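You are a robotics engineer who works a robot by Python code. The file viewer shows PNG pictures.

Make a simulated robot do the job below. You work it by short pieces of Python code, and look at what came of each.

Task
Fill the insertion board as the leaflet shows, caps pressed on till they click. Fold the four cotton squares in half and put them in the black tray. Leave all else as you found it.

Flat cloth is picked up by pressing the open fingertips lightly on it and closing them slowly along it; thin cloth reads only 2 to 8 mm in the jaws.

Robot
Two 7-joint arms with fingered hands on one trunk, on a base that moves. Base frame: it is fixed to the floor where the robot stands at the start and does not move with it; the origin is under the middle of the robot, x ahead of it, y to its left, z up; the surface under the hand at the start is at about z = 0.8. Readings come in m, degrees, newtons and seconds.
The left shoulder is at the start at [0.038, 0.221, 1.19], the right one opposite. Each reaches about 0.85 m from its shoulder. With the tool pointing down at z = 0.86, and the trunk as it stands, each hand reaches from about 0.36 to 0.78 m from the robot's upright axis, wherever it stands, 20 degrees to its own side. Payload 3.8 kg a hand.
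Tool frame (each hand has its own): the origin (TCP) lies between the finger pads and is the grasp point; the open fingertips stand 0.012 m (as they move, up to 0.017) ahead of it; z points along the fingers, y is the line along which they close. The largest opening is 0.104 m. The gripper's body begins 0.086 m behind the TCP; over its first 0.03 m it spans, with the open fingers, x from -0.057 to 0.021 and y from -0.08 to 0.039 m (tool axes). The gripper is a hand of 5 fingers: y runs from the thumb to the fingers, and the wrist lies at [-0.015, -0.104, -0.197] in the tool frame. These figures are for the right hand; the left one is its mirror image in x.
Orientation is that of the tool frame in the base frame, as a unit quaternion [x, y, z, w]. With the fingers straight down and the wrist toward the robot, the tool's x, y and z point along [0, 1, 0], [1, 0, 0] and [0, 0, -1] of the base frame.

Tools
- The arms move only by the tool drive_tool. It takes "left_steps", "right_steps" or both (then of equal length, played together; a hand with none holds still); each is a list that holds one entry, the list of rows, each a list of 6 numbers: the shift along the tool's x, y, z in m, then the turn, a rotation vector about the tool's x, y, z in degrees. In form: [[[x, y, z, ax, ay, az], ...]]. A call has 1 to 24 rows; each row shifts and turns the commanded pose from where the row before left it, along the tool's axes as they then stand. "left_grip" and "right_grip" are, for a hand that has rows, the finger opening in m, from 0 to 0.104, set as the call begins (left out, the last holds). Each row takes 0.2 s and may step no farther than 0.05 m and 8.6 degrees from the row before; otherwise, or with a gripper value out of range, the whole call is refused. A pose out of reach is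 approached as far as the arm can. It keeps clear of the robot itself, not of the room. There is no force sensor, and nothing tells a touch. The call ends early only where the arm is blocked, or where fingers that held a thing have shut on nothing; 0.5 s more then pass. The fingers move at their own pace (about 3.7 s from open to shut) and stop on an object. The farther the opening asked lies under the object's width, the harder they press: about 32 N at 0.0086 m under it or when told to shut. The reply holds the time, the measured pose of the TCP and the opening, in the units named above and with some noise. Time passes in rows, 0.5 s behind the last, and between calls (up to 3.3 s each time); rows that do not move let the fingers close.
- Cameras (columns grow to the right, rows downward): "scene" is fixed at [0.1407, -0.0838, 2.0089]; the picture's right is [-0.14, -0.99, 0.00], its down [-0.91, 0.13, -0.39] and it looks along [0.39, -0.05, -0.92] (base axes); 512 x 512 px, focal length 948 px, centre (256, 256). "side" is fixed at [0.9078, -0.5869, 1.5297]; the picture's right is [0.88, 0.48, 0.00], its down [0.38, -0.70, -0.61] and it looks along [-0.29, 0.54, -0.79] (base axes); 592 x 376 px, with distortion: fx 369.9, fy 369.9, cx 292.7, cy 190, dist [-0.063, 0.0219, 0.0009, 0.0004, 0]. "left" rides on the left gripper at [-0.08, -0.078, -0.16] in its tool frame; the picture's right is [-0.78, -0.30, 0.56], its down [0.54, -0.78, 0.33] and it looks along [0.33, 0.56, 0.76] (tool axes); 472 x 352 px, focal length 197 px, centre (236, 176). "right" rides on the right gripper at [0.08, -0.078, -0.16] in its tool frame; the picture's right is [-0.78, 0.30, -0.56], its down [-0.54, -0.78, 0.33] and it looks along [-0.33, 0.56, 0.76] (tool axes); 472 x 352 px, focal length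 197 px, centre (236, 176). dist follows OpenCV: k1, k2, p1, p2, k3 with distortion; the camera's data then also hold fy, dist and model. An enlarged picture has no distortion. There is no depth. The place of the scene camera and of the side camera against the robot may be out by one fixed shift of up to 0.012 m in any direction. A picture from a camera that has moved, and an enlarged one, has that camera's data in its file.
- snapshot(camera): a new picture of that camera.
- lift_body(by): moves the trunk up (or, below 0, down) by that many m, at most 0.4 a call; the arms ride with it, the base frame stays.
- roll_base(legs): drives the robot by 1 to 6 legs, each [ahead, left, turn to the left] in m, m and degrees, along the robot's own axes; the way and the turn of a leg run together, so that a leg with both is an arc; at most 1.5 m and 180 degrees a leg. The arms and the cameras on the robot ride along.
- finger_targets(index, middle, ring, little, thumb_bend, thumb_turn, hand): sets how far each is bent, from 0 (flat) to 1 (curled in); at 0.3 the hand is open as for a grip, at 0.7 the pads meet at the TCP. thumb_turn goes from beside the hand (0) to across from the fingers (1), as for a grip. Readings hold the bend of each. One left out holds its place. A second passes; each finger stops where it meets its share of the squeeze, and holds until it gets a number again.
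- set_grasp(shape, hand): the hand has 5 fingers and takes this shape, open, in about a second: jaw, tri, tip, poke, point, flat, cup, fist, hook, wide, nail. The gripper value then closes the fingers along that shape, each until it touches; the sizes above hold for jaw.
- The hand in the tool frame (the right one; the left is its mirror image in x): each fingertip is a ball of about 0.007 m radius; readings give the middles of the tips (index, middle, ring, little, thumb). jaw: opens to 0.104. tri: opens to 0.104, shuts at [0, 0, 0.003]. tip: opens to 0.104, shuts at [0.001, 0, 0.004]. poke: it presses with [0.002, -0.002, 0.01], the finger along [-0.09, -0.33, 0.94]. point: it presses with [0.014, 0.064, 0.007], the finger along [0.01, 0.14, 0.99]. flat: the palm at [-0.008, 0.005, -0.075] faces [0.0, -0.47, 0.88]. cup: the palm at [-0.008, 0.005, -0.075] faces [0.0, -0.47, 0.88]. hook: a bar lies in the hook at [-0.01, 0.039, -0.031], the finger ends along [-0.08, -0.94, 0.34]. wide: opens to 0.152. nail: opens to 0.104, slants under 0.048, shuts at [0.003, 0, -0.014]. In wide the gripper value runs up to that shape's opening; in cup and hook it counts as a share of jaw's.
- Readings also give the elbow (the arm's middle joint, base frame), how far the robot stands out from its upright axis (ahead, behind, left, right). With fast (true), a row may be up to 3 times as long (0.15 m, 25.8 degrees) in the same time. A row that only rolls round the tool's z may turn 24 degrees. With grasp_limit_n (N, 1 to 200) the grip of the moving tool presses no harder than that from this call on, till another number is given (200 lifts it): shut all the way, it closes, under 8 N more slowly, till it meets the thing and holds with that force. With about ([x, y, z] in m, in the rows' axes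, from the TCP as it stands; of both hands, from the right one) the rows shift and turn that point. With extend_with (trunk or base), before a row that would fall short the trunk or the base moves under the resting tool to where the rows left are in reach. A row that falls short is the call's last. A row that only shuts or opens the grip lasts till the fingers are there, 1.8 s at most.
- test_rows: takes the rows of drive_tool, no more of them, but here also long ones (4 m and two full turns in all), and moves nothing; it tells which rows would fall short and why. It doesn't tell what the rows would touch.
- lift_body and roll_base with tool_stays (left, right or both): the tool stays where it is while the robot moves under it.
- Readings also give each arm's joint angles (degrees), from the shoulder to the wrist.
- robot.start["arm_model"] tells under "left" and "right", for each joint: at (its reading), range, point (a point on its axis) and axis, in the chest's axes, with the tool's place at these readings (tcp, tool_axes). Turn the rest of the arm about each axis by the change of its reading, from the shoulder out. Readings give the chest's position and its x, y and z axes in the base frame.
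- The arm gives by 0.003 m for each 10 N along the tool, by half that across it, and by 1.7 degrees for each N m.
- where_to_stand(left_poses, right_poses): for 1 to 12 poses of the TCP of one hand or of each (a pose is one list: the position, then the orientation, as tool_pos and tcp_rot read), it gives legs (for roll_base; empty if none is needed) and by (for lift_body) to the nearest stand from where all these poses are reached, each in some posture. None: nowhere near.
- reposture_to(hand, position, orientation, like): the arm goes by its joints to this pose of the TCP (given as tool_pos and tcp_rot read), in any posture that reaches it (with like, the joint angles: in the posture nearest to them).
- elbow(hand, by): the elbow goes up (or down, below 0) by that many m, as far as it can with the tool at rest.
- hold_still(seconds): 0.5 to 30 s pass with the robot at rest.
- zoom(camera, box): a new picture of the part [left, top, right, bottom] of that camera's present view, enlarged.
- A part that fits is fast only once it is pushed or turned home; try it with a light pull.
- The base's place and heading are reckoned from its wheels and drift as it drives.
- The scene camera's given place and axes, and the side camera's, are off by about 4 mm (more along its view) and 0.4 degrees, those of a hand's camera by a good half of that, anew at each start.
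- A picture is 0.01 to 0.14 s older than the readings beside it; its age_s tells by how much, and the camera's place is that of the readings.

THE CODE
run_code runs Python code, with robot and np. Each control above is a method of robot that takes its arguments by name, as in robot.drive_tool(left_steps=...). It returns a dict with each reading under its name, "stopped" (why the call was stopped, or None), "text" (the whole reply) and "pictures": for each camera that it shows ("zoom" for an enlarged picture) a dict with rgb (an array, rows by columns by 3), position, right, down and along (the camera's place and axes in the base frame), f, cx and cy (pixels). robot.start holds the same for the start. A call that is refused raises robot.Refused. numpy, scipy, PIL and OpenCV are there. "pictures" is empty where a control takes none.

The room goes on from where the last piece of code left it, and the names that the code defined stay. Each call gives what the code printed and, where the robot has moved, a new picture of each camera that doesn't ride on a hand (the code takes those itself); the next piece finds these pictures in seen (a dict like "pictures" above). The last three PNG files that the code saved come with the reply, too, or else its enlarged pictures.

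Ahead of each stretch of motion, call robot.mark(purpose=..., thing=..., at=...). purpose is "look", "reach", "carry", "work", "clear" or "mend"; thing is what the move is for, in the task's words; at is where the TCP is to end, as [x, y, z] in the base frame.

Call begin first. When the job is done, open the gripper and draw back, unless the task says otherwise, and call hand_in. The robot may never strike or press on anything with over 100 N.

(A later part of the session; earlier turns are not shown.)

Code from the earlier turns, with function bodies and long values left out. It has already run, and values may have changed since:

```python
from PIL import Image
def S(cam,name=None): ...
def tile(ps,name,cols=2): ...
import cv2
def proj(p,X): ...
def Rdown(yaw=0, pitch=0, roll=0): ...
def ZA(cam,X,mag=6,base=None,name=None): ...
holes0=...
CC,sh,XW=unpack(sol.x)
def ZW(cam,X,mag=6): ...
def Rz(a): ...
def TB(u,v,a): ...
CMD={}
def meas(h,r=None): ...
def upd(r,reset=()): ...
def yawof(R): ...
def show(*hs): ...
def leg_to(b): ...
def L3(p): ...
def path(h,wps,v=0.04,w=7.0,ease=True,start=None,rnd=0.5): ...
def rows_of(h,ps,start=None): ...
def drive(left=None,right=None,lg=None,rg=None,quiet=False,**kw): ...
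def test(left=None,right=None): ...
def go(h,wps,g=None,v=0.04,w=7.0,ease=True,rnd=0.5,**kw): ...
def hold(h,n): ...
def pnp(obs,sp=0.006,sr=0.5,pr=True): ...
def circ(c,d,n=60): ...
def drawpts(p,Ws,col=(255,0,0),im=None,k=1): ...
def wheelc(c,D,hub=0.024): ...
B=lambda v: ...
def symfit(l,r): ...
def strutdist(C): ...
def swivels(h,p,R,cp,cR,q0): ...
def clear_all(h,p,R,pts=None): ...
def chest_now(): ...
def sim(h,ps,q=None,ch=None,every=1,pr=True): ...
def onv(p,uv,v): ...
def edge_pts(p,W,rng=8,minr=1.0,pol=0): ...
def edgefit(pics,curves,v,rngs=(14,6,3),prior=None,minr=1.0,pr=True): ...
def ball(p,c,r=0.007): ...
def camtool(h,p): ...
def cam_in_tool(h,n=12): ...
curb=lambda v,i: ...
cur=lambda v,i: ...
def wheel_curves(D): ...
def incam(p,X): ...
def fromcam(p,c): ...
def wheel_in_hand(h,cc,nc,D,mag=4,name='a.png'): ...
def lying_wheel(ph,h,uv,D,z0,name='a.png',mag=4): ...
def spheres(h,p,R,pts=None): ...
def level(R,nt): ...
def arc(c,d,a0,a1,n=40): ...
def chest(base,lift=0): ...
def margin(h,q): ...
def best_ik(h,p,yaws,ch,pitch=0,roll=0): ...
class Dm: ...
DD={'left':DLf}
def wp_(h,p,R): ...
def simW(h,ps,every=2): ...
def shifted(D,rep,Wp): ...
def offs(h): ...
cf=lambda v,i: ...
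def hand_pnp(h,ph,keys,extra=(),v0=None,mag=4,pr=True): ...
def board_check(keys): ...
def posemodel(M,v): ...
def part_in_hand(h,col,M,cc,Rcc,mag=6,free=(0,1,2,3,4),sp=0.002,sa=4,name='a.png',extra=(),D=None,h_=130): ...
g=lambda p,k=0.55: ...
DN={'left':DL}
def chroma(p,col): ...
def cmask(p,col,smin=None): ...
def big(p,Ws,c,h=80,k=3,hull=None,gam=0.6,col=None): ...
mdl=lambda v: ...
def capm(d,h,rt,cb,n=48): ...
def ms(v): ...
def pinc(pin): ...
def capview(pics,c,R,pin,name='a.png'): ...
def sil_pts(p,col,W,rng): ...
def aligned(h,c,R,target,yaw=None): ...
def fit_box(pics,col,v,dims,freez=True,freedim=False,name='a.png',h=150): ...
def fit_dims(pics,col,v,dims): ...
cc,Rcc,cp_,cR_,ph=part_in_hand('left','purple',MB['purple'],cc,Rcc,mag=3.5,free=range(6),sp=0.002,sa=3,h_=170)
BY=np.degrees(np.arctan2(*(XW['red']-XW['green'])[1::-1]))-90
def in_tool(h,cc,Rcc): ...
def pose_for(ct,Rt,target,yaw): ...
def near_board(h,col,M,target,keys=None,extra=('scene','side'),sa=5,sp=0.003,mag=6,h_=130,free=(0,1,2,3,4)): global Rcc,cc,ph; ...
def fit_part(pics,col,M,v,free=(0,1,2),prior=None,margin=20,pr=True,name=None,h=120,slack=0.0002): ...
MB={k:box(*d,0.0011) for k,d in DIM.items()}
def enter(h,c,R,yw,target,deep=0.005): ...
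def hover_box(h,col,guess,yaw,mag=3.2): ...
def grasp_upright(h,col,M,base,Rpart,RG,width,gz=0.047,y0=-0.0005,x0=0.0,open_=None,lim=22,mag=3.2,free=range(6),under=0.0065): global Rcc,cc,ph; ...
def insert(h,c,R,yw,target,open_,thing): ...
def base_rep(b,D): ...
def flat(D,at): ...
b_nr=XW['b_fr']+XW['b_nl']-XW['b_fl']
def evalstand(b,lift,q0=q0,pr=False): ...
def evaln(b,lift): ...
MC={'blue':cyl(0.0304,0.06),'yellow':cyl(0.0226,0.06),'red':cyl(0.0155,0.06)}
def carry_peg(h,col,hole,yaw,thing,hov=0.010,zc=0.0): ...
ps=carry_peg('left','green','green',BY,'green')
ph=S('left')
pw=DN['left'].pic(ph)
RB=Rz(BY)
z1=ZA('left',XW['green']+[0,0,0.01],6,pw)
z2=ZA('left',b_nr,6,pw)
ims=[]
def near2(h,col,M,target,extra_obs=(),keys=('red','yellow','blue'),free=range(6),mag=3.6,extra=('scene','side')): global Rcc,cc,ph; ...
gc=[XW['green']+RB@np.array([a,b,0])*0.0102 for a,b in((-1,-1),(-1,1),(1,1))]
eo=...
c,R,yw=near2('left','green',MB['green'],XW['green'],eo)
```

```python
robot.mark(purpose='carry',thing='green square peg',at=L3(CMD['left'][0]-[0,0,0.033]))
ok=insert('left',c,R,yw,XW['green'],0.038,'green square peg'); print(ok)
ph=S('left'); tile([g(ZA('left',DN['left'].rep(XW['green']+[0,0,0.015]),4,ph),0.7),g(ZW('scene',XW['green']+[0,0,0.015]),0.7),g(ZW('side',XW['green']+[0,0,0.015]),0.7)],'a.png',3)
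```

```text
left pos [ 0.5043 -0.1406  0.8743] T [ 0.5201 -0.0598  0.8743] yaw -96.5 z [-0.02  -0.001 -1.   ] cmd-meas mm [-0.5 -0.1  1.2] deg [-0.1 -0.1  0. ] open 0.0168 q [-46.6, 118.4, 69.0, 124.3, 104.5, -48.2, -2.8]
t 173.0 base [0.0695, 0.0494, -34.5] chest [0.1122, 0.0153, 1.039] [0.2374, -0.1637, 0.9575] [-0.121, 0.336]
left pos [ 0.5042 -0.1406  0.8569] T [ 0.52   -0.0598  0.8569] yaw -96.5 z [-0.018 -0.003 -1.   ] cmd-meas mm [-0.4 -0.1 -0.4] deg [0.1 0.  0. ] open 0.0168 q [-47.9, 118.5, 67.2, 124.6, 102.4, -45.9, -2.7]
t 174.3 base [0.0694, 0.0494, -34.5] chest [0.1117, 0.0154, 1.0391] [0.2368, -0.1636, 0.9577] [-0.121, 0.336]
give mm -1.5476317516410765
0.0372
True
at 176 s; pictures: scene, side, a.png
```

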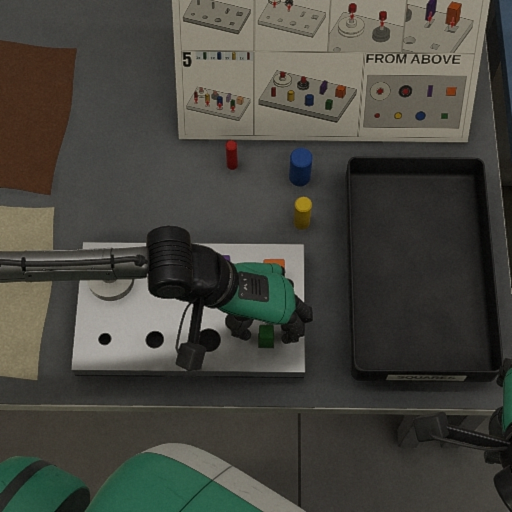

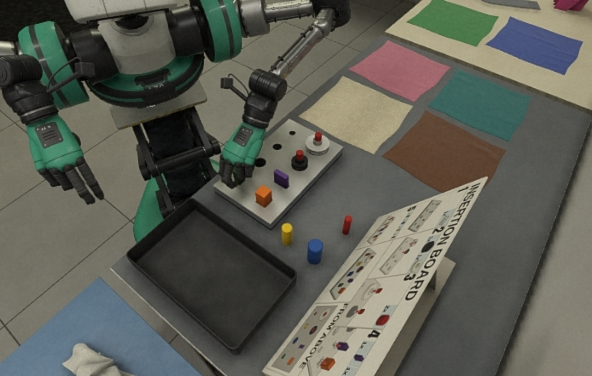

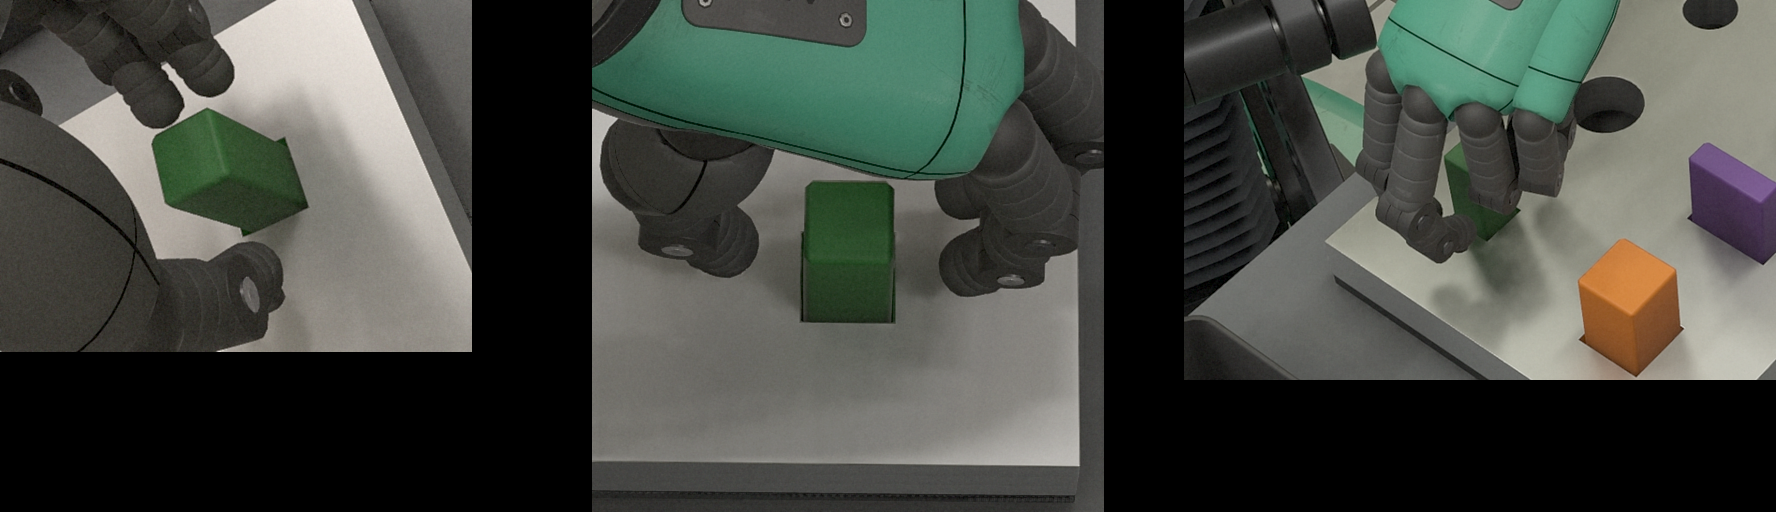

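```python
h='left'; p0,R0=CMD[h]; RG=Rdown(-60.5,3); gb=np.array([0.7463,-0.2299,0.801])
ps=path(h,[(p0+[0,0,0.055],R0),(gb+[0,0,0.11]-[0.03,-0.01,0],RG),(gb+[0,0,0.088],RG)])
simW(h,ps+[(gb+[0,0,0.05],RG)]); t=test(left=ps+[(gb+[0,0,0.05],RG)])
if 'every row' in t:
    robot.mark(purpose='clear',thing='green square peg',at=L3(p0+[0,0,0.05]))
    robot.mark(purpose='reach',thing='blue round peg',at=L3(gb+[0,0,0.05]))
    drive(left=ps,lg=0.05)
    def hover_cyl(h,col,M,gs,mag=3.6):
        tp,tR=meas(h); ph=S(h); z=ZA(h,gs+[0,0,0.035],mag,ph)
        v=fit_part([z],col,M,np.r_[gs,0,0,0],free=(0,1,2),name='a.png',h=150); print('free z',v[:3],((v[:3]-gs)*1000).round(1))
        v2=fit_part([z],col,M,np.r_[v[:2],gs[2],0,0,0],free=(0,1)); print('fixed z',v2[:3],((v2[:3]-gs)*1000).round(1))
        return v[:3],v2[:3]
    v1,v2=hover_cyl(h,'blue',MC['blue'],gb)
```

```text
0 [ 0.544 -0.062  0.877] e 0.000 leaf 0.275(10) strut 0.290(10) wall 0.599 low 0.097 [-46. 119.  69. 124. 105. -49.  -3.] elb [0.49 0.37 1.09]
2 [ 0.599 -0.072  0.909] e 0.000 leaf 0.239(10) strut 0.256(10) wall 0.544 low 0.129 [-44. 122.  70. 115. 106. -51.   1.] elb [0.5  0.35 1.1 ]
4 [ 0.674 -0.085  0.909] e 0.000 leaf 0.171(10) strut 0.193(10) wall 0.469 low 0.130 [-45. 128.  68. 103. 102. -49.   8.] elb [0.51 0.32 1.11]
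6 [ 0.75  -0.098  0.909] e 0.000 leaf 0.106(10) strut 0.137(10) wall 0.393 low 0.131 [-47. 137.  66.  88.  99. -47.  15.] elb [0.52 0.28 1.12]
8 [ 0.799 -0.106  0.887] e 0.000 leaf 0.053(10) strut 0.099(10) wall 0.344 low 0.109 [-53. 142.  67.  75. 101. -45.  10.] elb [0.54 0.25 1.1 ]
9 [ 0.799 -0.106  0.849] e 0.000 leaf 0.034(10) strut 0.089(10) wall 0.344 low 0.071 [-56. 142.  65.  76.  99. -41.  12.] elb [0.54 0.25 1.09]
every row is in reach
left fingertips at the last pose, as now bent (base frame): [[0.753, -0.256, 0.847], [0.768, -0.248, 0.847], [0.764, -0.209, 0.905], [0.772, -0.201, 0.911], [0.734, -0.206, 0.845]]
left pos [ 0.7469 -0.2298  0.8884] T [ 0.7737 -0.1099  0.8884] yaw -60.5 z [ 0.023 -0.039 -0.999] cmd-meas mm [-0.6 -0.1  0.6] deg [-0.3 -0.2 -0. ] open 0.0477 q [-53.0, 142.7, 67.1, 74.4, 101.8, -45.4, 10.0]
t 178.2 base [0.0695, 0.0494, -34.5] chest [0.1127, 0.0149, 1.0383] [0.2386, -0.1645, 0.9571] [-0.121, 0.336]
fit [(181, 0.4)] slack mm [-0.  0.] scale 1.000
free z [ 0.7462 -0.23    0.8024] [-0.1 -0.1  1.4]
fit [(180, 0.46)] slack mm [-0. -0.] scale 1.000
fixed z [ 0.7471 -0.2303  0.801 ] [ 0.8 -0.4  0. ]
at 178 s; pictures: scene, side, a.png
```

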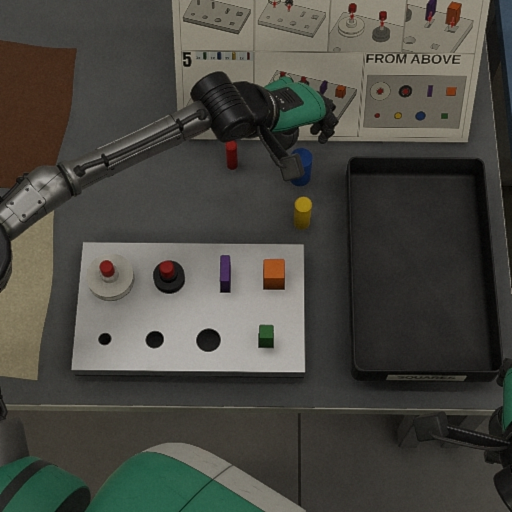

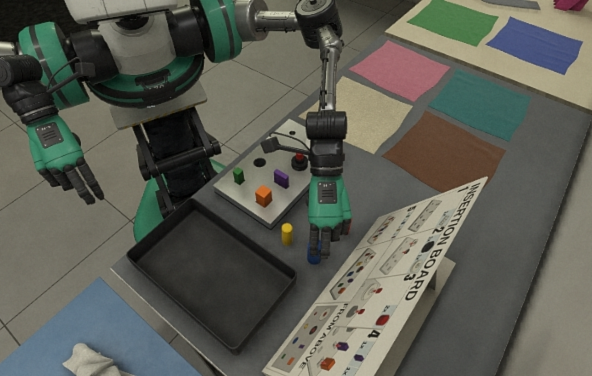

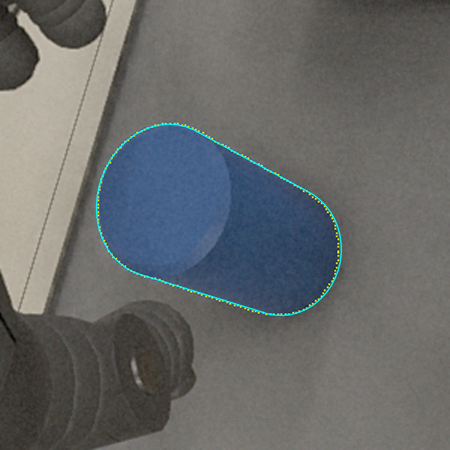

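```python
base=np.array([0.7466,-0.2301,0.8015])
robot.mark(purpose='reach',thing='blue round peg',at=L3(base+[0,0,0.05]))
c,R=grasp_upright('left','blue',MC['blue'],base,np.eye(3),RG,0.028,x0=0.0004,y0=0.0003,mag=3.4,free=range(5))
print(in_tool('left',cc,Rcc))
```

```text
left pos [ 0.7463 -0.2295  0.8512] T [ 0.773  -0.1097  0.8512] yaw -60.5 z [ 0.025 -0.041 -0.999] cmd-meas mm [-0.9 -0.5  1.4] deg [-0.3 -0.  -0. ] open 0.0243 q [-55.5, 142.5, 65.0, 75.7, 99.5, -41.0, 11.7]
t 180.6 base [0.0695, 0.0494, -34.5] chest [0.1125, 0.0149, 1.0383] [0.2384, -0.1645, 0.9571] [-0.121, 0.336]
[[-0.008, 0.0199, 0.0043], [0.0087, 0.0194, 0.0029], [0.0249, -0.0069, -0.0597], [0.0351, -0.0071, -0.0664], [-0.0005, -0.0179, 0.0024]]
fit [(173, 0.25)] slack mm [-0. -0.] scale 1.000
part [ 0.7467 -0.2295  0.8035] axis [-0.031 -0.011  0.999] yaw -0.0 shift mm [0.1 0.6 2. ]
(array([ 0.0002, -0.0021,  0.0476]), array([[ 0.8695,  0.4932, -0.0304],
       [ 0.4938, -0.8685,  0.0425],
       [-0.0059, -0.052 , -0.9985]]))
at 181 s; pictures: scene, side, a.png
```

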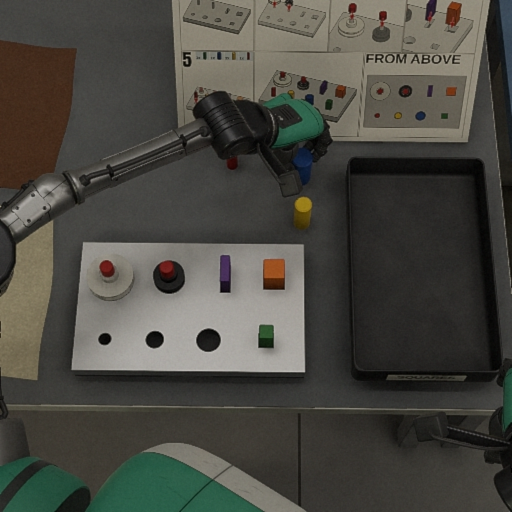

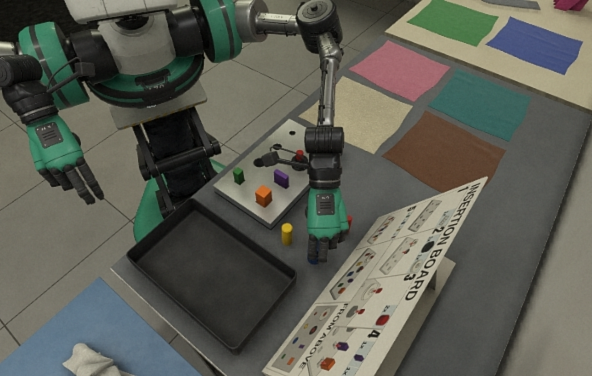

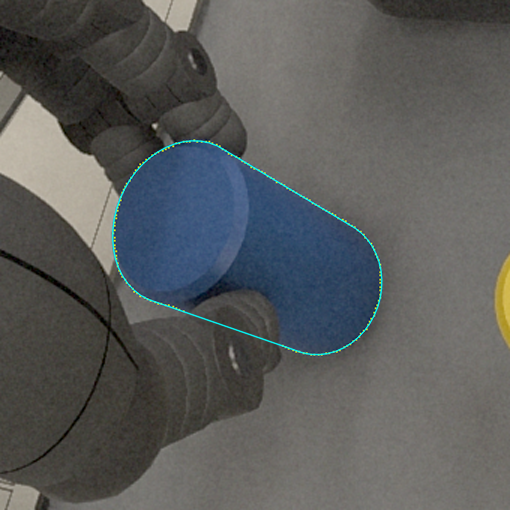

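```python
DD['left']=flat(DN['left'],DN['left'].rep(XW['green']+[0,0,0.03]))
ps=carry_peg('left','blue','blue',-28.5,'blue')
fin=[(ps[-1][0]-[0,0,0.034],ps[-1][1])]
simW('left',ps+fin,3); t=test(left=ps+fin)
if 'every row' in t:
    robot.mark(purpose='carry',thing='blue round peg',at=L3(fin[0][0]))
    drive(left=ps)
    ph=S('left'); Image.fromarray(cv2.resize(g(ph,0.8),None,fx=2,fy=2)).save('b.png')
```

```text
0 [ 0.798 -0.105  0.875] e 0.000 leaf 0.048(10) strut 0.096(10) wall 0.345 low 0.098 [-54. 142.  66.  75. 101. -43.  11.] elb [0.54 0.25 1.1 ]
3 [ 0.736 -0.076  0.938] e 0.000 leaf 0.132(10) strut 0.151(10) wall 0.407 low 0.160 [-45. 132.  69.  91. 104. -51.   8.] elb [0.52 0.31 1.12]
6 [ 0.629 -0.025  0.939] e 0.000 leaf 0.226(10) strut 0.233(10) wall 0.514 low 0.161 [-40. 114.  70. 115. 107. -55.   2.] elb [0.48 0.39 1.1 ]
9 [0.545 0.015 0.904] e 0.000 leaf 0.284(10) strut 0.290(10) wall 0.598 low 0.126 [-40. 100.  69. 132. 107. -56.  -5.] elb [0.43 0.44 1.06]
11 [0.545 0.015 0.852] e 0.000 leaf 0.264(10) strut 0.270(10) wall 0.598 low 0.074 [-45.  99.  64. 134. 100. -50.  -6.] elb [0.43 0.44 1.05]
every row is in reach
left fingertips at the last pose, as now bent (base frame): [[0.51, -0.086, 0.849], [0.527, -0.086, 0.85], [0.545, -0.056, 0.911], [0.557, -0.056, 0.917], [0.519, -0.048, 0.849]]
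left pos [ 0.5176 -0.0658  0.8866] T [0.5215 0.0161 0.8866] yaw -90.5 z [-0.032 -0.038 -0.999] cmd-meas mm [ 0.6 -0.3  0.5] deg [-0.2 -0.1  0.2] open 0.0243 q [-38.2, 99.4, 64.4, 132.8, 105.4, -54.0, -5.8]
t 183.3 base [0.0695, 0.0494, -34.5] chest [0.1126, 0.0149, 1.0378] [0.2389, -0.1649, 0.9569] [-0.121, 0.336]
at 183 s; pictures: scene, side, b.png
```

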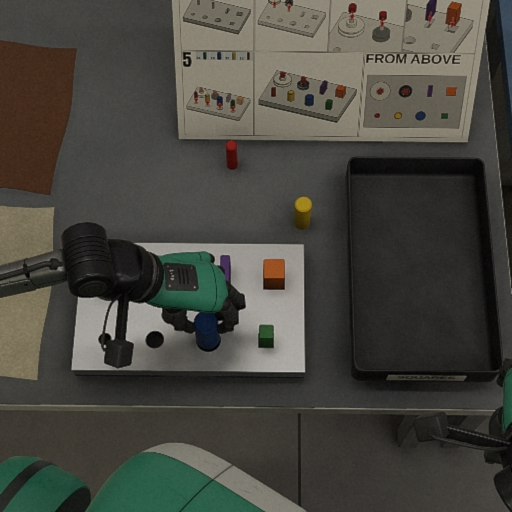

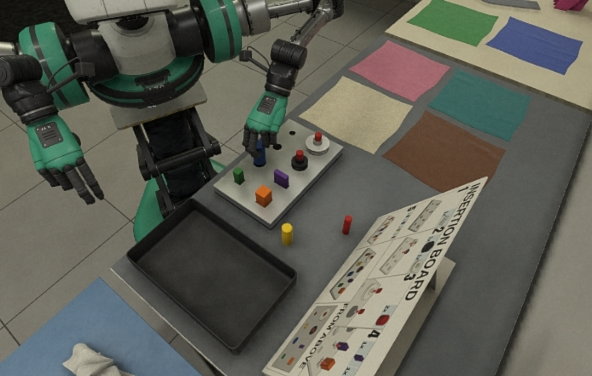

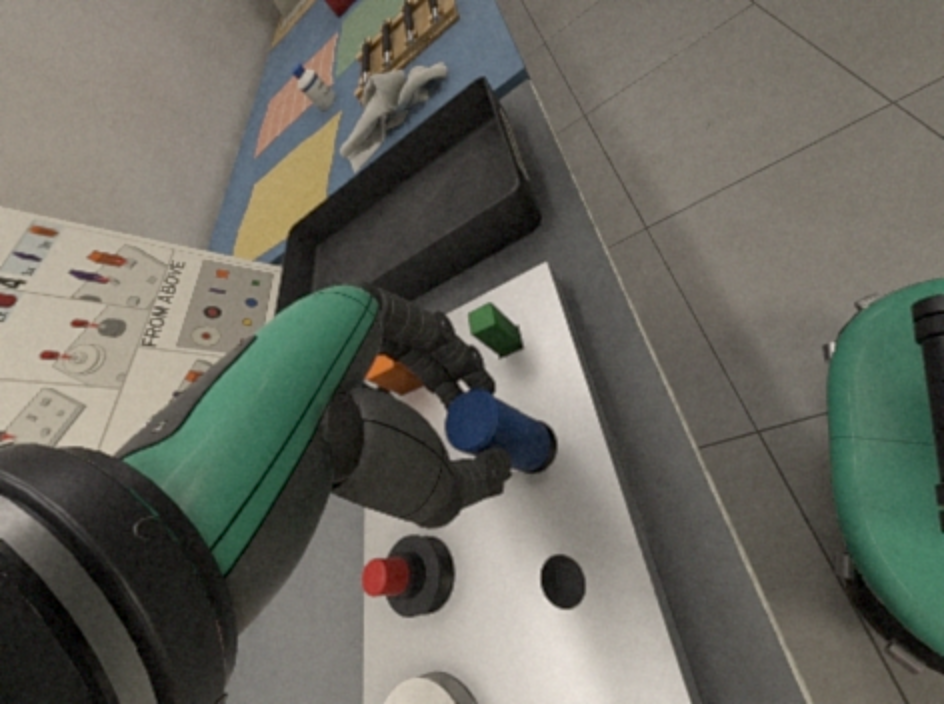

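```python
def corner_obs(h,ph,X,dirs,sig=0.8):
    pw=DN[h].pic(ph); z=ZA(h,X,6,pw); zw=DN[h].pic(z); gi=cv2.GaussianBlur(z['rgb'].astype(np.float32).mean(2),(0,0),0.8)
    Ls=[]
    for d in dirs:
        P=proj(zw,np.array([X+d*s for s in np.linspace(0.005,0.022,14)])); t=P[-1]-P[0]; t/=np.linalg.norm(t); n=np.array([-t[1],t[0]]); E=[]
        for q in P:
            s=np.arange(-16,16,0.25); xy=(q+s[:,None]*n-0.5).astype(np.float32); pr=cv2.remap(gi,xy[None,:,0],xy[None,:,1],cv2.INTER_LINEAR)[0]
            dp=np.abs(np.gradient(pr)); k=dp.argmax(); w=dp[max(0,k-5):k+6]; E.append(q+n*(s[max(0,k-5):k+6]*w).sum()/w.sum())
        E=np.array(E); m=E.mean(0); nn=np.linalg.svd(E-m)[2][1]; Ls.append((nn,nn@m))
    uv=np.linalg.solve([Ls[0][0],Ls[1][0]],[Ls[0][1],Ls[1][1]]); print('corner',uv,proj(zw,X)[0])
    return (z,X,uv,sig)
eo=[corner_obs('left',ph,b_nr,[RB[:,0],RB[:,1]])]
c,R,yw=near2('left','blue',MC['blue'],XW['blue'],eo,keys=('yellow',),free=range(5),mag=3.4)
```

```text
corner [238.4922 175.8013] [235.9671 176.0174]
yellow [-0.7  0.   0. ] 1.015 
pnp [20.6 -6.3 -0.8] [-0.11  0.02  1.39] res [ 0.  -0.  -0.1  0. ]
fit [(167, 0.6), (148, 0.39), (85, 0.3)] slack mm [ 0.04 -0.05 -0.03 -0.08  0.07 -0.09] scale 1.011
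part [ 0.5395 -0.0708  0.8346] axis [ 0.017 -0.004  1.   ] yaw -28.7 shift mm [ 0.5 -0.7 -3.7]
base off target mm [ 0.63 -0.01  5.92] tilt deg [ 1.  -0.2] yaw off -19.8
at 183 s; pictures: a.png
```

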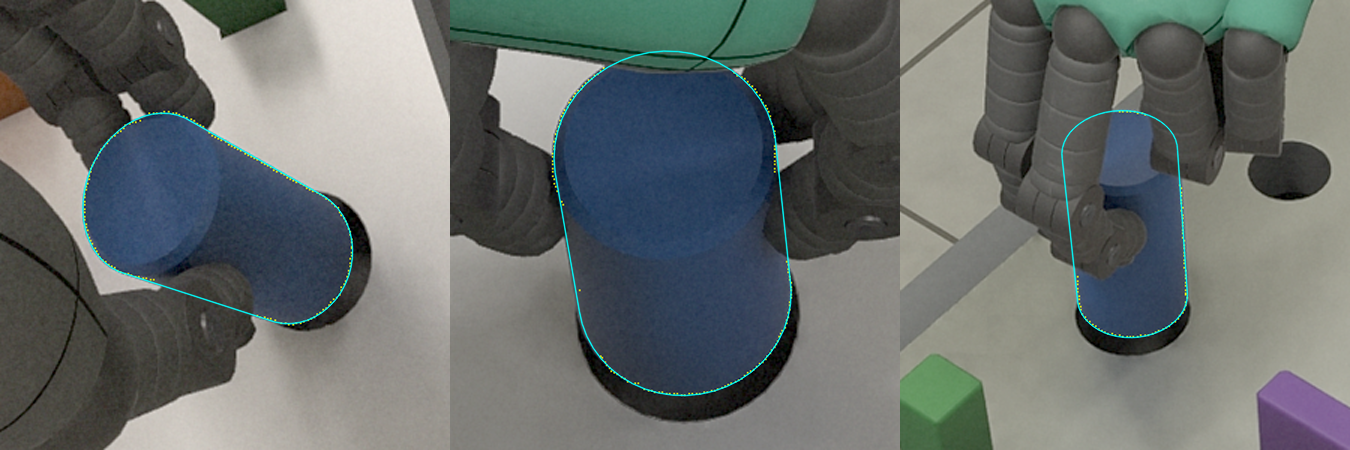

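```python
robot.mark(purpose='carry',thing='blue round peg',at=L3(CMD['left'][0]-[0,0,0.03]))
ok=insert('left',c,R,None,XW['blue'],0.047,'blue round peg'); print(ok)
def look(X,h='left'):
    ph=S(h); tile([g(ZA(h,DN[h].rep(X),4,ph),0.7),g(ZW('scene',X),0.7),g(ZW('side',X),0.7)],'a.png',3)
look(XW['blue']+[0,0,0.015])
```

```text
left pos [ 0.5173 -0.0658  0.8753] T [0.5212 0.0161 0.8753] yaw -90.6 z [-0.014 -0.04  -0.999] cmd-meas mm [-0.6  0.   0.9] deg [-0.4  0.   0.2] open 0.0243 q [-38.9, 98.9, 63.1, 133.9, 102.6, -52.4, -5.3]
t 184.5 base [0.0695, 0.0494, -34.5] chest [0.1126, 0.0149, 1.0376] [0.2391, -0.1649, 0.9569] [-0.121, 0.336]
left pos [ 0.5171 -0.0657  0.8583] T [0.521  0.0161 0.8583] yaw -90.4 z [-0.014 -0.042 -0.999] cmd-meas mm [-0.4 -0.1 -1.1] deg [-0.3 -0.   0.1] open 0.0246 q [-40.3, 98.6, 61.0, 134.3, 100.2, -50.0, -5.6]
t 185.8 base [0.0694, 0.0494, -34.5] chest [0.1121, 0.015, 1.0377] [0.2386, -0.1647, 0.9571] [-0.121, 0.336]
give mm -1.6214162590248993
0.0471
True
at 187 s; pictures: scene, side, a.png
```

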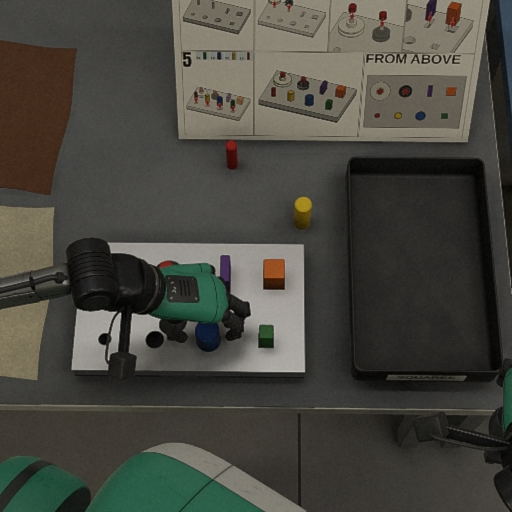

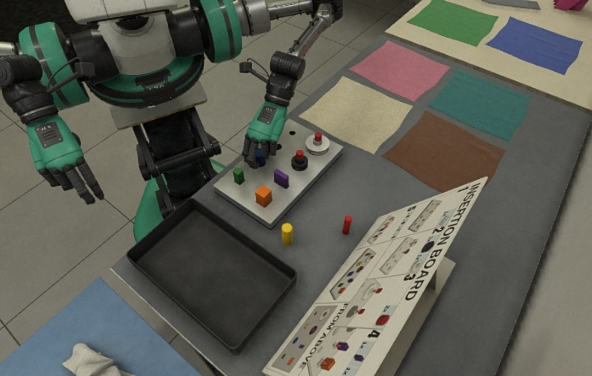

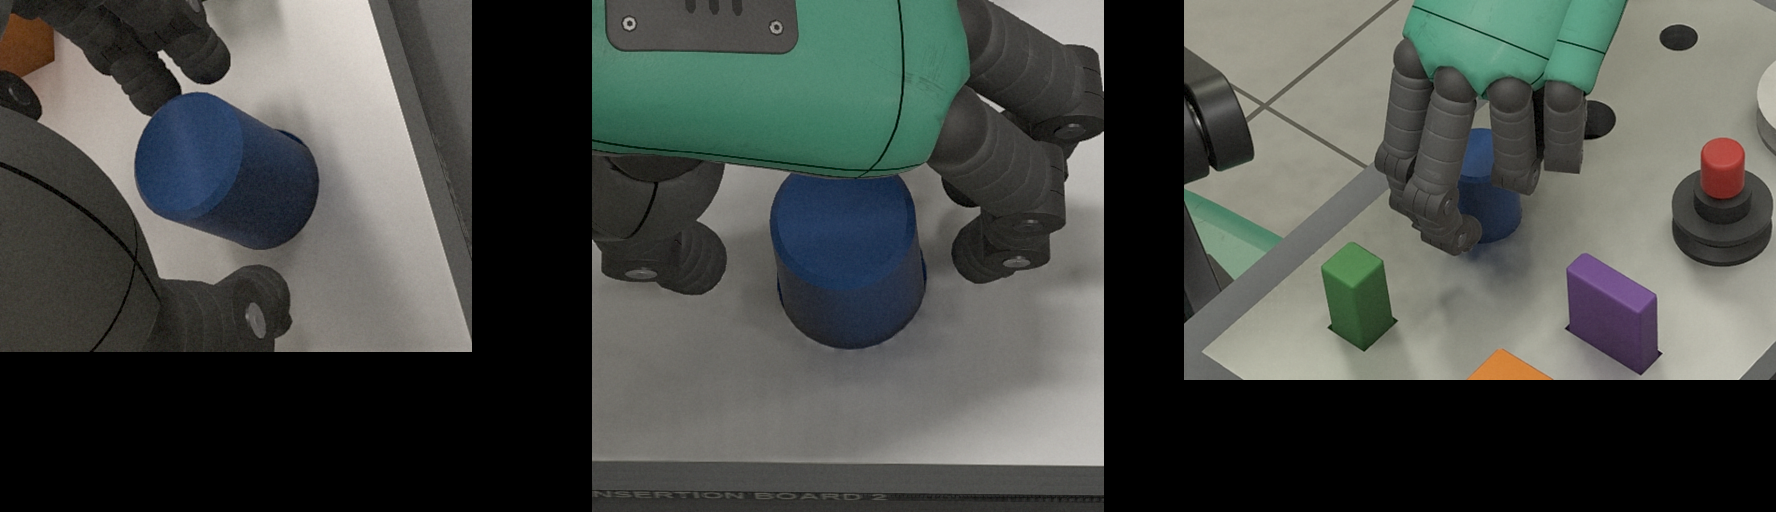

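```python
h='left'; p0,R0=CMD[h]; RG=Rdown(-68,3); gb=np.array([0.675,-0.2189,0.8012])
ps=path(h,[(p0+[0,0,0.055],R0),(gb+[0,0,0.11]-[0.02,-0.02,0],RG),(gb+[0,0,0.088],RG)])
simW(h,ps+[(gb+[0,0,0.05],RG)],3); t=test(left=ps+[(gb+[0,0,0.05],RG)])
if 'every row' in t:
    robot.mark(purpose='reach',thing='yellow round peg',at=L3(gb+[0,0,0.05]))
    drive(left=ps)
    v1,v2=hover_cyl(h,'yellow',MC['yellow'],gb)
```

```text
0 [0.543 0.015 0.879] e 0.000 leaf 0.276(10) strut 0.282(10) wall 0.601 low 0.102 [-38.  99.  63. 134. 103. -53.  -5.] elb [0.43 0.44 1.05]
3 [ 0.621 -0.037  0.911] e 0.000 leaf 0.219(10) strut 0.228(10) wall 0.522 low 0.133 [-38. 116.  64. 118. 102. -49.   7.] elb [0.48 0.38 1.1 ]
6 [ 0.715 -0.099  0.899] e 0.000 leaf 0.131(10) strut 0.160(10) wall 0.427 low 0.121 [-45. 134.  63.  95.  99. -44.  15.] elb [0.52 0.3  1.12]
8 [ 0.727 -0.107  0.85 ] e 0.000 leaf 0.097(10) strut 0.137(10) wall 0.416 low 0.073 [-50. 137.  61.  93.  96. -38.  16.] elb [0.53 0.28 1.1 ]
every row is in reach
left fingertips at the last pose, as now bent (base frame): [[0.679, -0.25, 0.847], [0.696, -0.244, 0.847], [0.695, -0.2, 0.905], [0.705, -0.195, 0.911], [0.664, -0.189, 0.845]]
left pos [ 0.6754 -0.2186  0.8877] T [ 0.7013 -0.1101  0.8877] yaw -67.9 z [ 0.021 -0.043 -0.999] cmd-meas mm [-0.4 -0.3  1.5] deg [-0.3  0.1 -0.2] open 0.0471 q [-50.2, 135.6, 67.8, 91.9, 96.7, -45.2, 14.3]
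t 189.8 base [0.0694, 0.0494, -34.5] chest [0.1124, 0.0153, 1.0382] [0.2381, -0.1643, 0.9572] [-0.121, 0.336]
fit [(152, 0.41)] slack mm [-0.  0.] scale 1.000
free z [ 0.6761 -0.2197  0.7999] [ 1.1 -0.8 -1.3]
fit [(153, 0.43)] slack mm [-0.  0.] scale 1.000
fixed z [ 0.6753 -0.2193  0.8012] [ 0.3 -0.4  0. ]
at 190 s; pictures: scene, side, a.png
```

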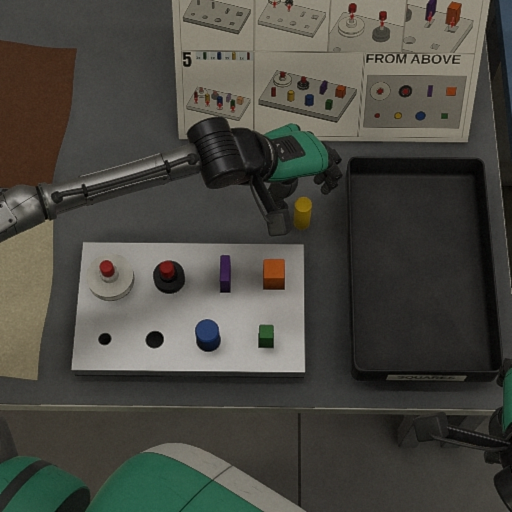

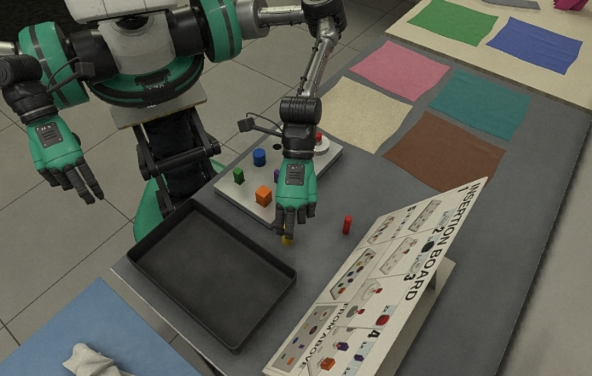

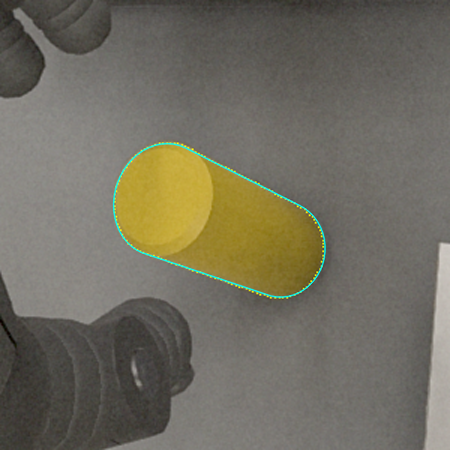

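```python
base=np.array([0.6754,-0.2193,0.8011])
robot.mark(purpose='reach',thing='yellow round peg',at=L3(base+[0,0,0.05]))
c,R=grasp_upright('left','yellow',MC['yellow'],base,np.eye(3),RG,0.019,x0=0.0004,y0=0.0003,mag=3.4,free=range(5),open_=0.036)
print(in_tool('left',cc,Rcc))
```

```text
left pos [ 0.6748 -0.2191  0.8518] T [ 0.7008 -0.1106  0.8518] yaw -67.9 z [ 0.021 -0.043 -0.999] cmd-meas mm [-0.4 -0.2  1.3] deg [-0.3  0.1 -0.2] open 0.0189 q [-52.5, 135.7, 65.3, 92.8, 93.6, -41.0, 16.3]
t 192.4 base [0.0695, 0.0494, -34.5] chest [0.1125, 0.0152, 1.0382] [0.2382, -0.1644, 0.9572] [-0.121, 0.336]
[[-0.0083, 0.0134, 0.0036], [0.0087, 0.0149, 0.0031], [0.0253, -0.0075, -0.0603], [0.0365, -0.0088, -0.0661], [-0.0006, -0.0156, 0.0019]]
fit [(142, 0.21)] slack mm [-0.  0.] scale 1.000
part [ 0.6773 -0.2183  0.8023] axis [-0.039 -0.013  0.999] yaw -0.0 shift mm [1.9 1.  1.2]
(array([ 0.0025, -0.0022,  0.0495]), array([[ 0.9251,  0.3768, -0.0377],
       [ 0.3781, -0.9245,  0.0449],
       [-0.0182, -0.0556, -0.9984]]))
at 192 s; pictures: scene, side, a.png
```

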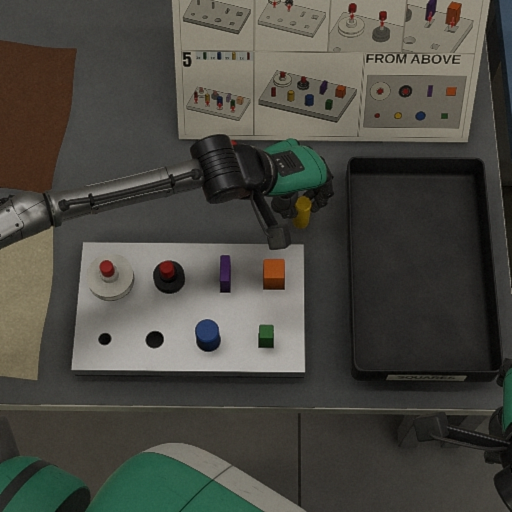

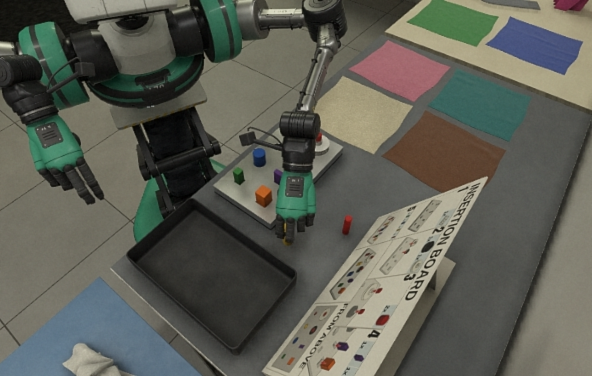

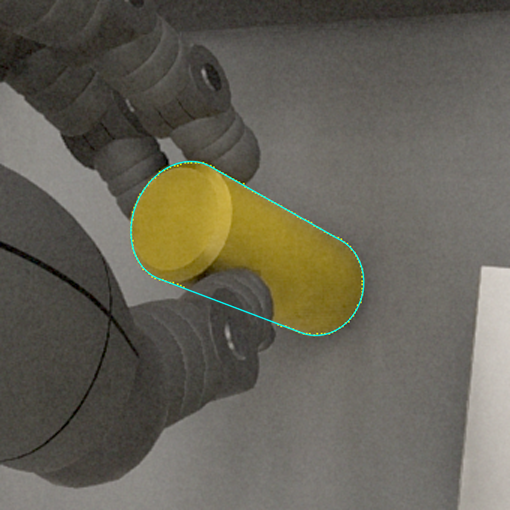

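```python
DD['left']=flat(DN['left'],DN['left'].rep(XW['blue']+[0,0,0.03]))
ps=carry_peg('left','yellow','yellow',-23,'yellow',zc=0.006,hov=0.011)
fin=[(ps[-1][0]-[0,0,0.034],ps[-1][1])]
simW('left',ps+fin,2); t=test(left=ps+fin)
if 'every row' in t:
    robot.mark(purpose='carry',thing='yellow round peg',at=L3(fin[0][0]))
    drive(left=ps)
    ph=S('left'); Image.fromarray(cv2.resize(g(ph,0.8),None,fx=2,fy=2)).save('b.png')
    eo=[corner_obs('left',ph,b_nr,[RB[:,0],RB[:,1]])]
    c,R,yw=near2('left','yellow',MC['yellow'],XW['yellow'],eo,keys=('red',),free=range(5),mag=3.4)
```

```text
0 [ 0.727 -0.108  0.876] e 0.000 leaf 0.110(10) strut 0.147(10) wall 0.416 low 0.098 [-51. 136.  67.  92.  96. -43.  15.] elb [0.53 0.29 1.1 ]
2 [ 0.711 -0.091  0.942] e 0.000 leaf 0.157(10) strut 0.180(10) wall 0.432 low 0.164 [-45. 132.  71.  95. 102. -51.  10.] elb [0.52 0.31 1.12]
4 [ 0.657 -0.035  0.944] e 0.000 leaf 0.204(10) strut 0.212(10) wall 0.486 low 0.166 [-42. 118.  72. 109. 105. -55.   3.] elb [0.49 0.37 1.1 ]
6 [0.604 0.021 0.945] e 0.000 leaf 0.251(10) strut 0.259(10) wall 0.539 low 0.167 [-39. 104.  73. 121. 110. -60.  -5.] elb [0.45 0.43 1.07]
8 [0.55  0.076 0.942] e 0.000 leaf 0.297(10) strut 0.311(10) wall 0.592 low 0.164 [-37.  89.  75. 130. 116. -69. -15.] elb [0.4  0.46 1.03]
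10 [0.543 0.085 0.889] e 0.000 leaf 0.279(10) strut 0.296(10) wall 0.600 low 0.111 [-41.  84.  70. 134. 111. -64. -20.] elb [0.38 0.47 1.02]
11 [0.543 0.085 0.855] e 0.000 leaf 0.267(10) strut 0.284(10) wall 0.600 low 0.077 [-44.  83.  67. 135. 107. -60. -22.] elb [0.37 0.48 1.01]
every row is in reach
left fingertips at the last pose, as now bent (base frame): [[0.519, -0.01, 0.852], [0.537, -0.012, 0.852], [0.556, 0.012, 0.914], [0.568, 0.013, 0.919], [0.529, 0.018, 0.852]]
left pos [0.5285 0.0032 0.8894] T [0.5215 0.086  0.8894] yaw -92.1 z [-0.035 -0.041 -0.999] cmd-meas mm [-0.3 -0.1  0.5] deg [-0.1  0.3 -0. ] open 0.0162 q [-37.1, 83.6, 66.4, 134.4, 110.2, -64.6, -19.3]
t 195.2 base [0.0695, 0.0494, -34.5] chest [0.1125, 0.0152, 1.0377] [0.2387, -0.1646, 0.957] [-0.121, 0.336]
corner [236.4312 174.8364] [236.0888 176.1369]
red [-0.2 -0.6  0. ] 1.016 
pnp [19.  -5.4 -0.7] [-0.1   0.01  1.41] res [ 0. -0. -0.  0.]
fit [(137, 0.53), (166, 0.24), (83, 0.21)] slack mm [ 0.04 -0.08 -0.03 -0.04  0.11 -0.06] scale 1.008
part [ 0.5507 -0.0007  0.8366] axis [ 0.005 -0.005  1.   ] yaw -22.9 shift mm [ 0.4 -0.3 -2.5]
base off target mm [0.96 0.79 7.87] tilt deg [ 0.3 -0.3] yaw off -14.0
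at 195 s; pictures: scene, side, b.png, a.png
```

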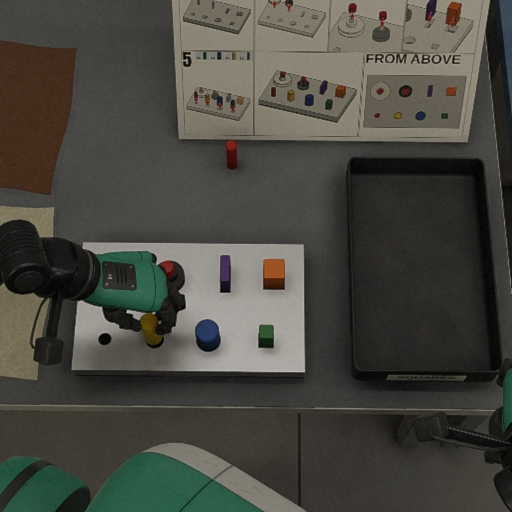

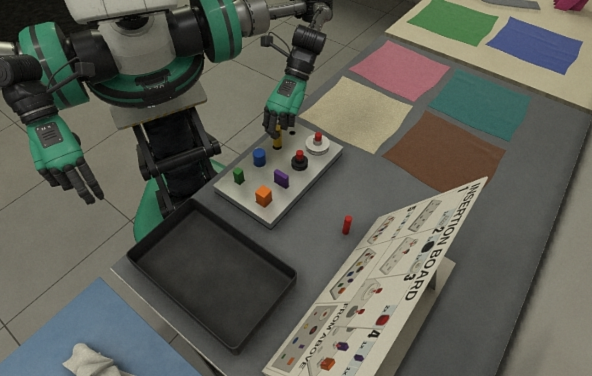

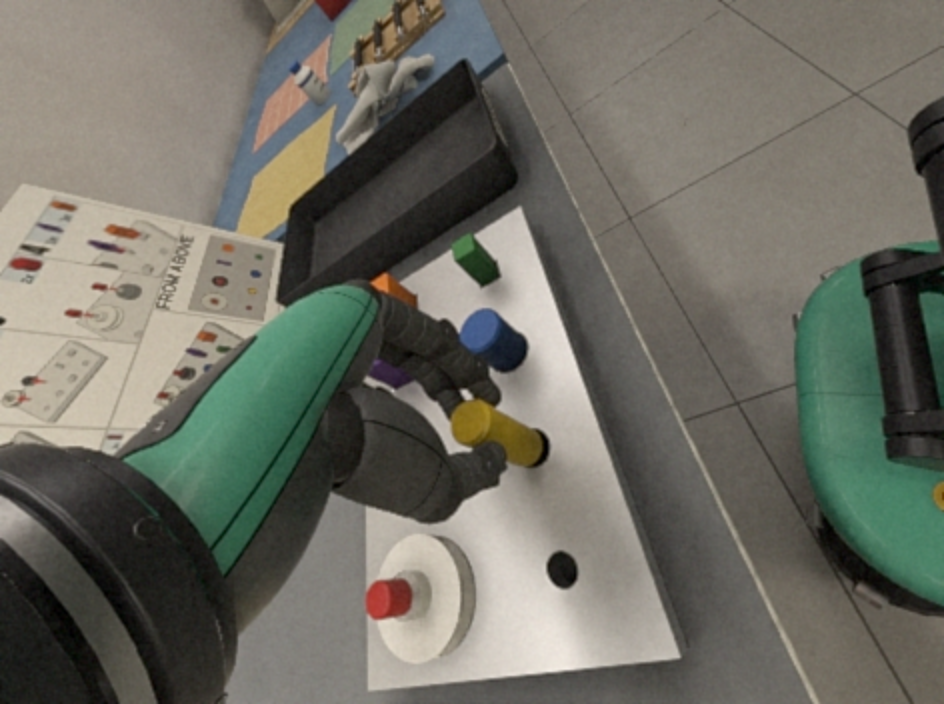

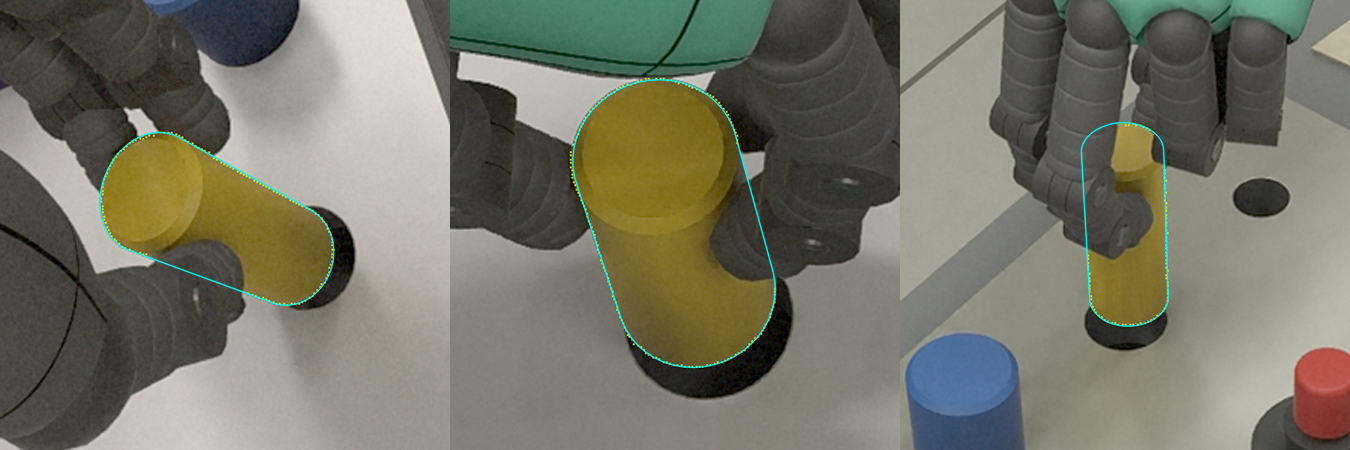

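```python
robot.mark(purpose='carry',thing='yellow round peg',at=L3(CMD['left'][0]-[0,0,0.031]))
ok=insert('left',c,R,None,XW['yellow'],0.036,'yellow round peg'); print(ok)
look(XW['yellow']+[0,0,0.015])
```

```text
left pos [0.5278 0.0028 0.8762] T [0.5208 0.0855 0.8762] yaw -92.1 z [-0.037 -0.039 -0.999] cmd-meas mm [-0.8 -0.2  0.8] deg [-0.5 -0.1 -0. ] open 0.0168 q [-38.0, 83.0, 64.8, 135.1, 108.6, -63.0, -19.8]
t 196.4 base [0.0695, 0.0494, -34.5] chest [0.1126, 0.0152, 1.0377] [0.2387, -0.1647, 0.957] [-0.121, 0.336]
left pos [0.5275 0.0024 0.8591] T [0.5206 0.085  0.8591] yaw -92.1 z [-0.035 -0.041 -0.999] cmd-meas mm [-0.5  0.2 -1.1] deg [-0.4 -0.  -0. ] open 0.0168 q [-43.2, 82.8, 66.0, 135.4, 106.8, -60.0, -21.1]
t 197.5 base [0.0695, 0.0494, -34.5] chest [0.1116, 0.0154, 1.0391] [0.2369, -0.1636, 0.9577] [-0.121, 0.336]
give mm -1.5780442728166033
0.0363
True
at 199 s; pictures: scene, side, a.png
```

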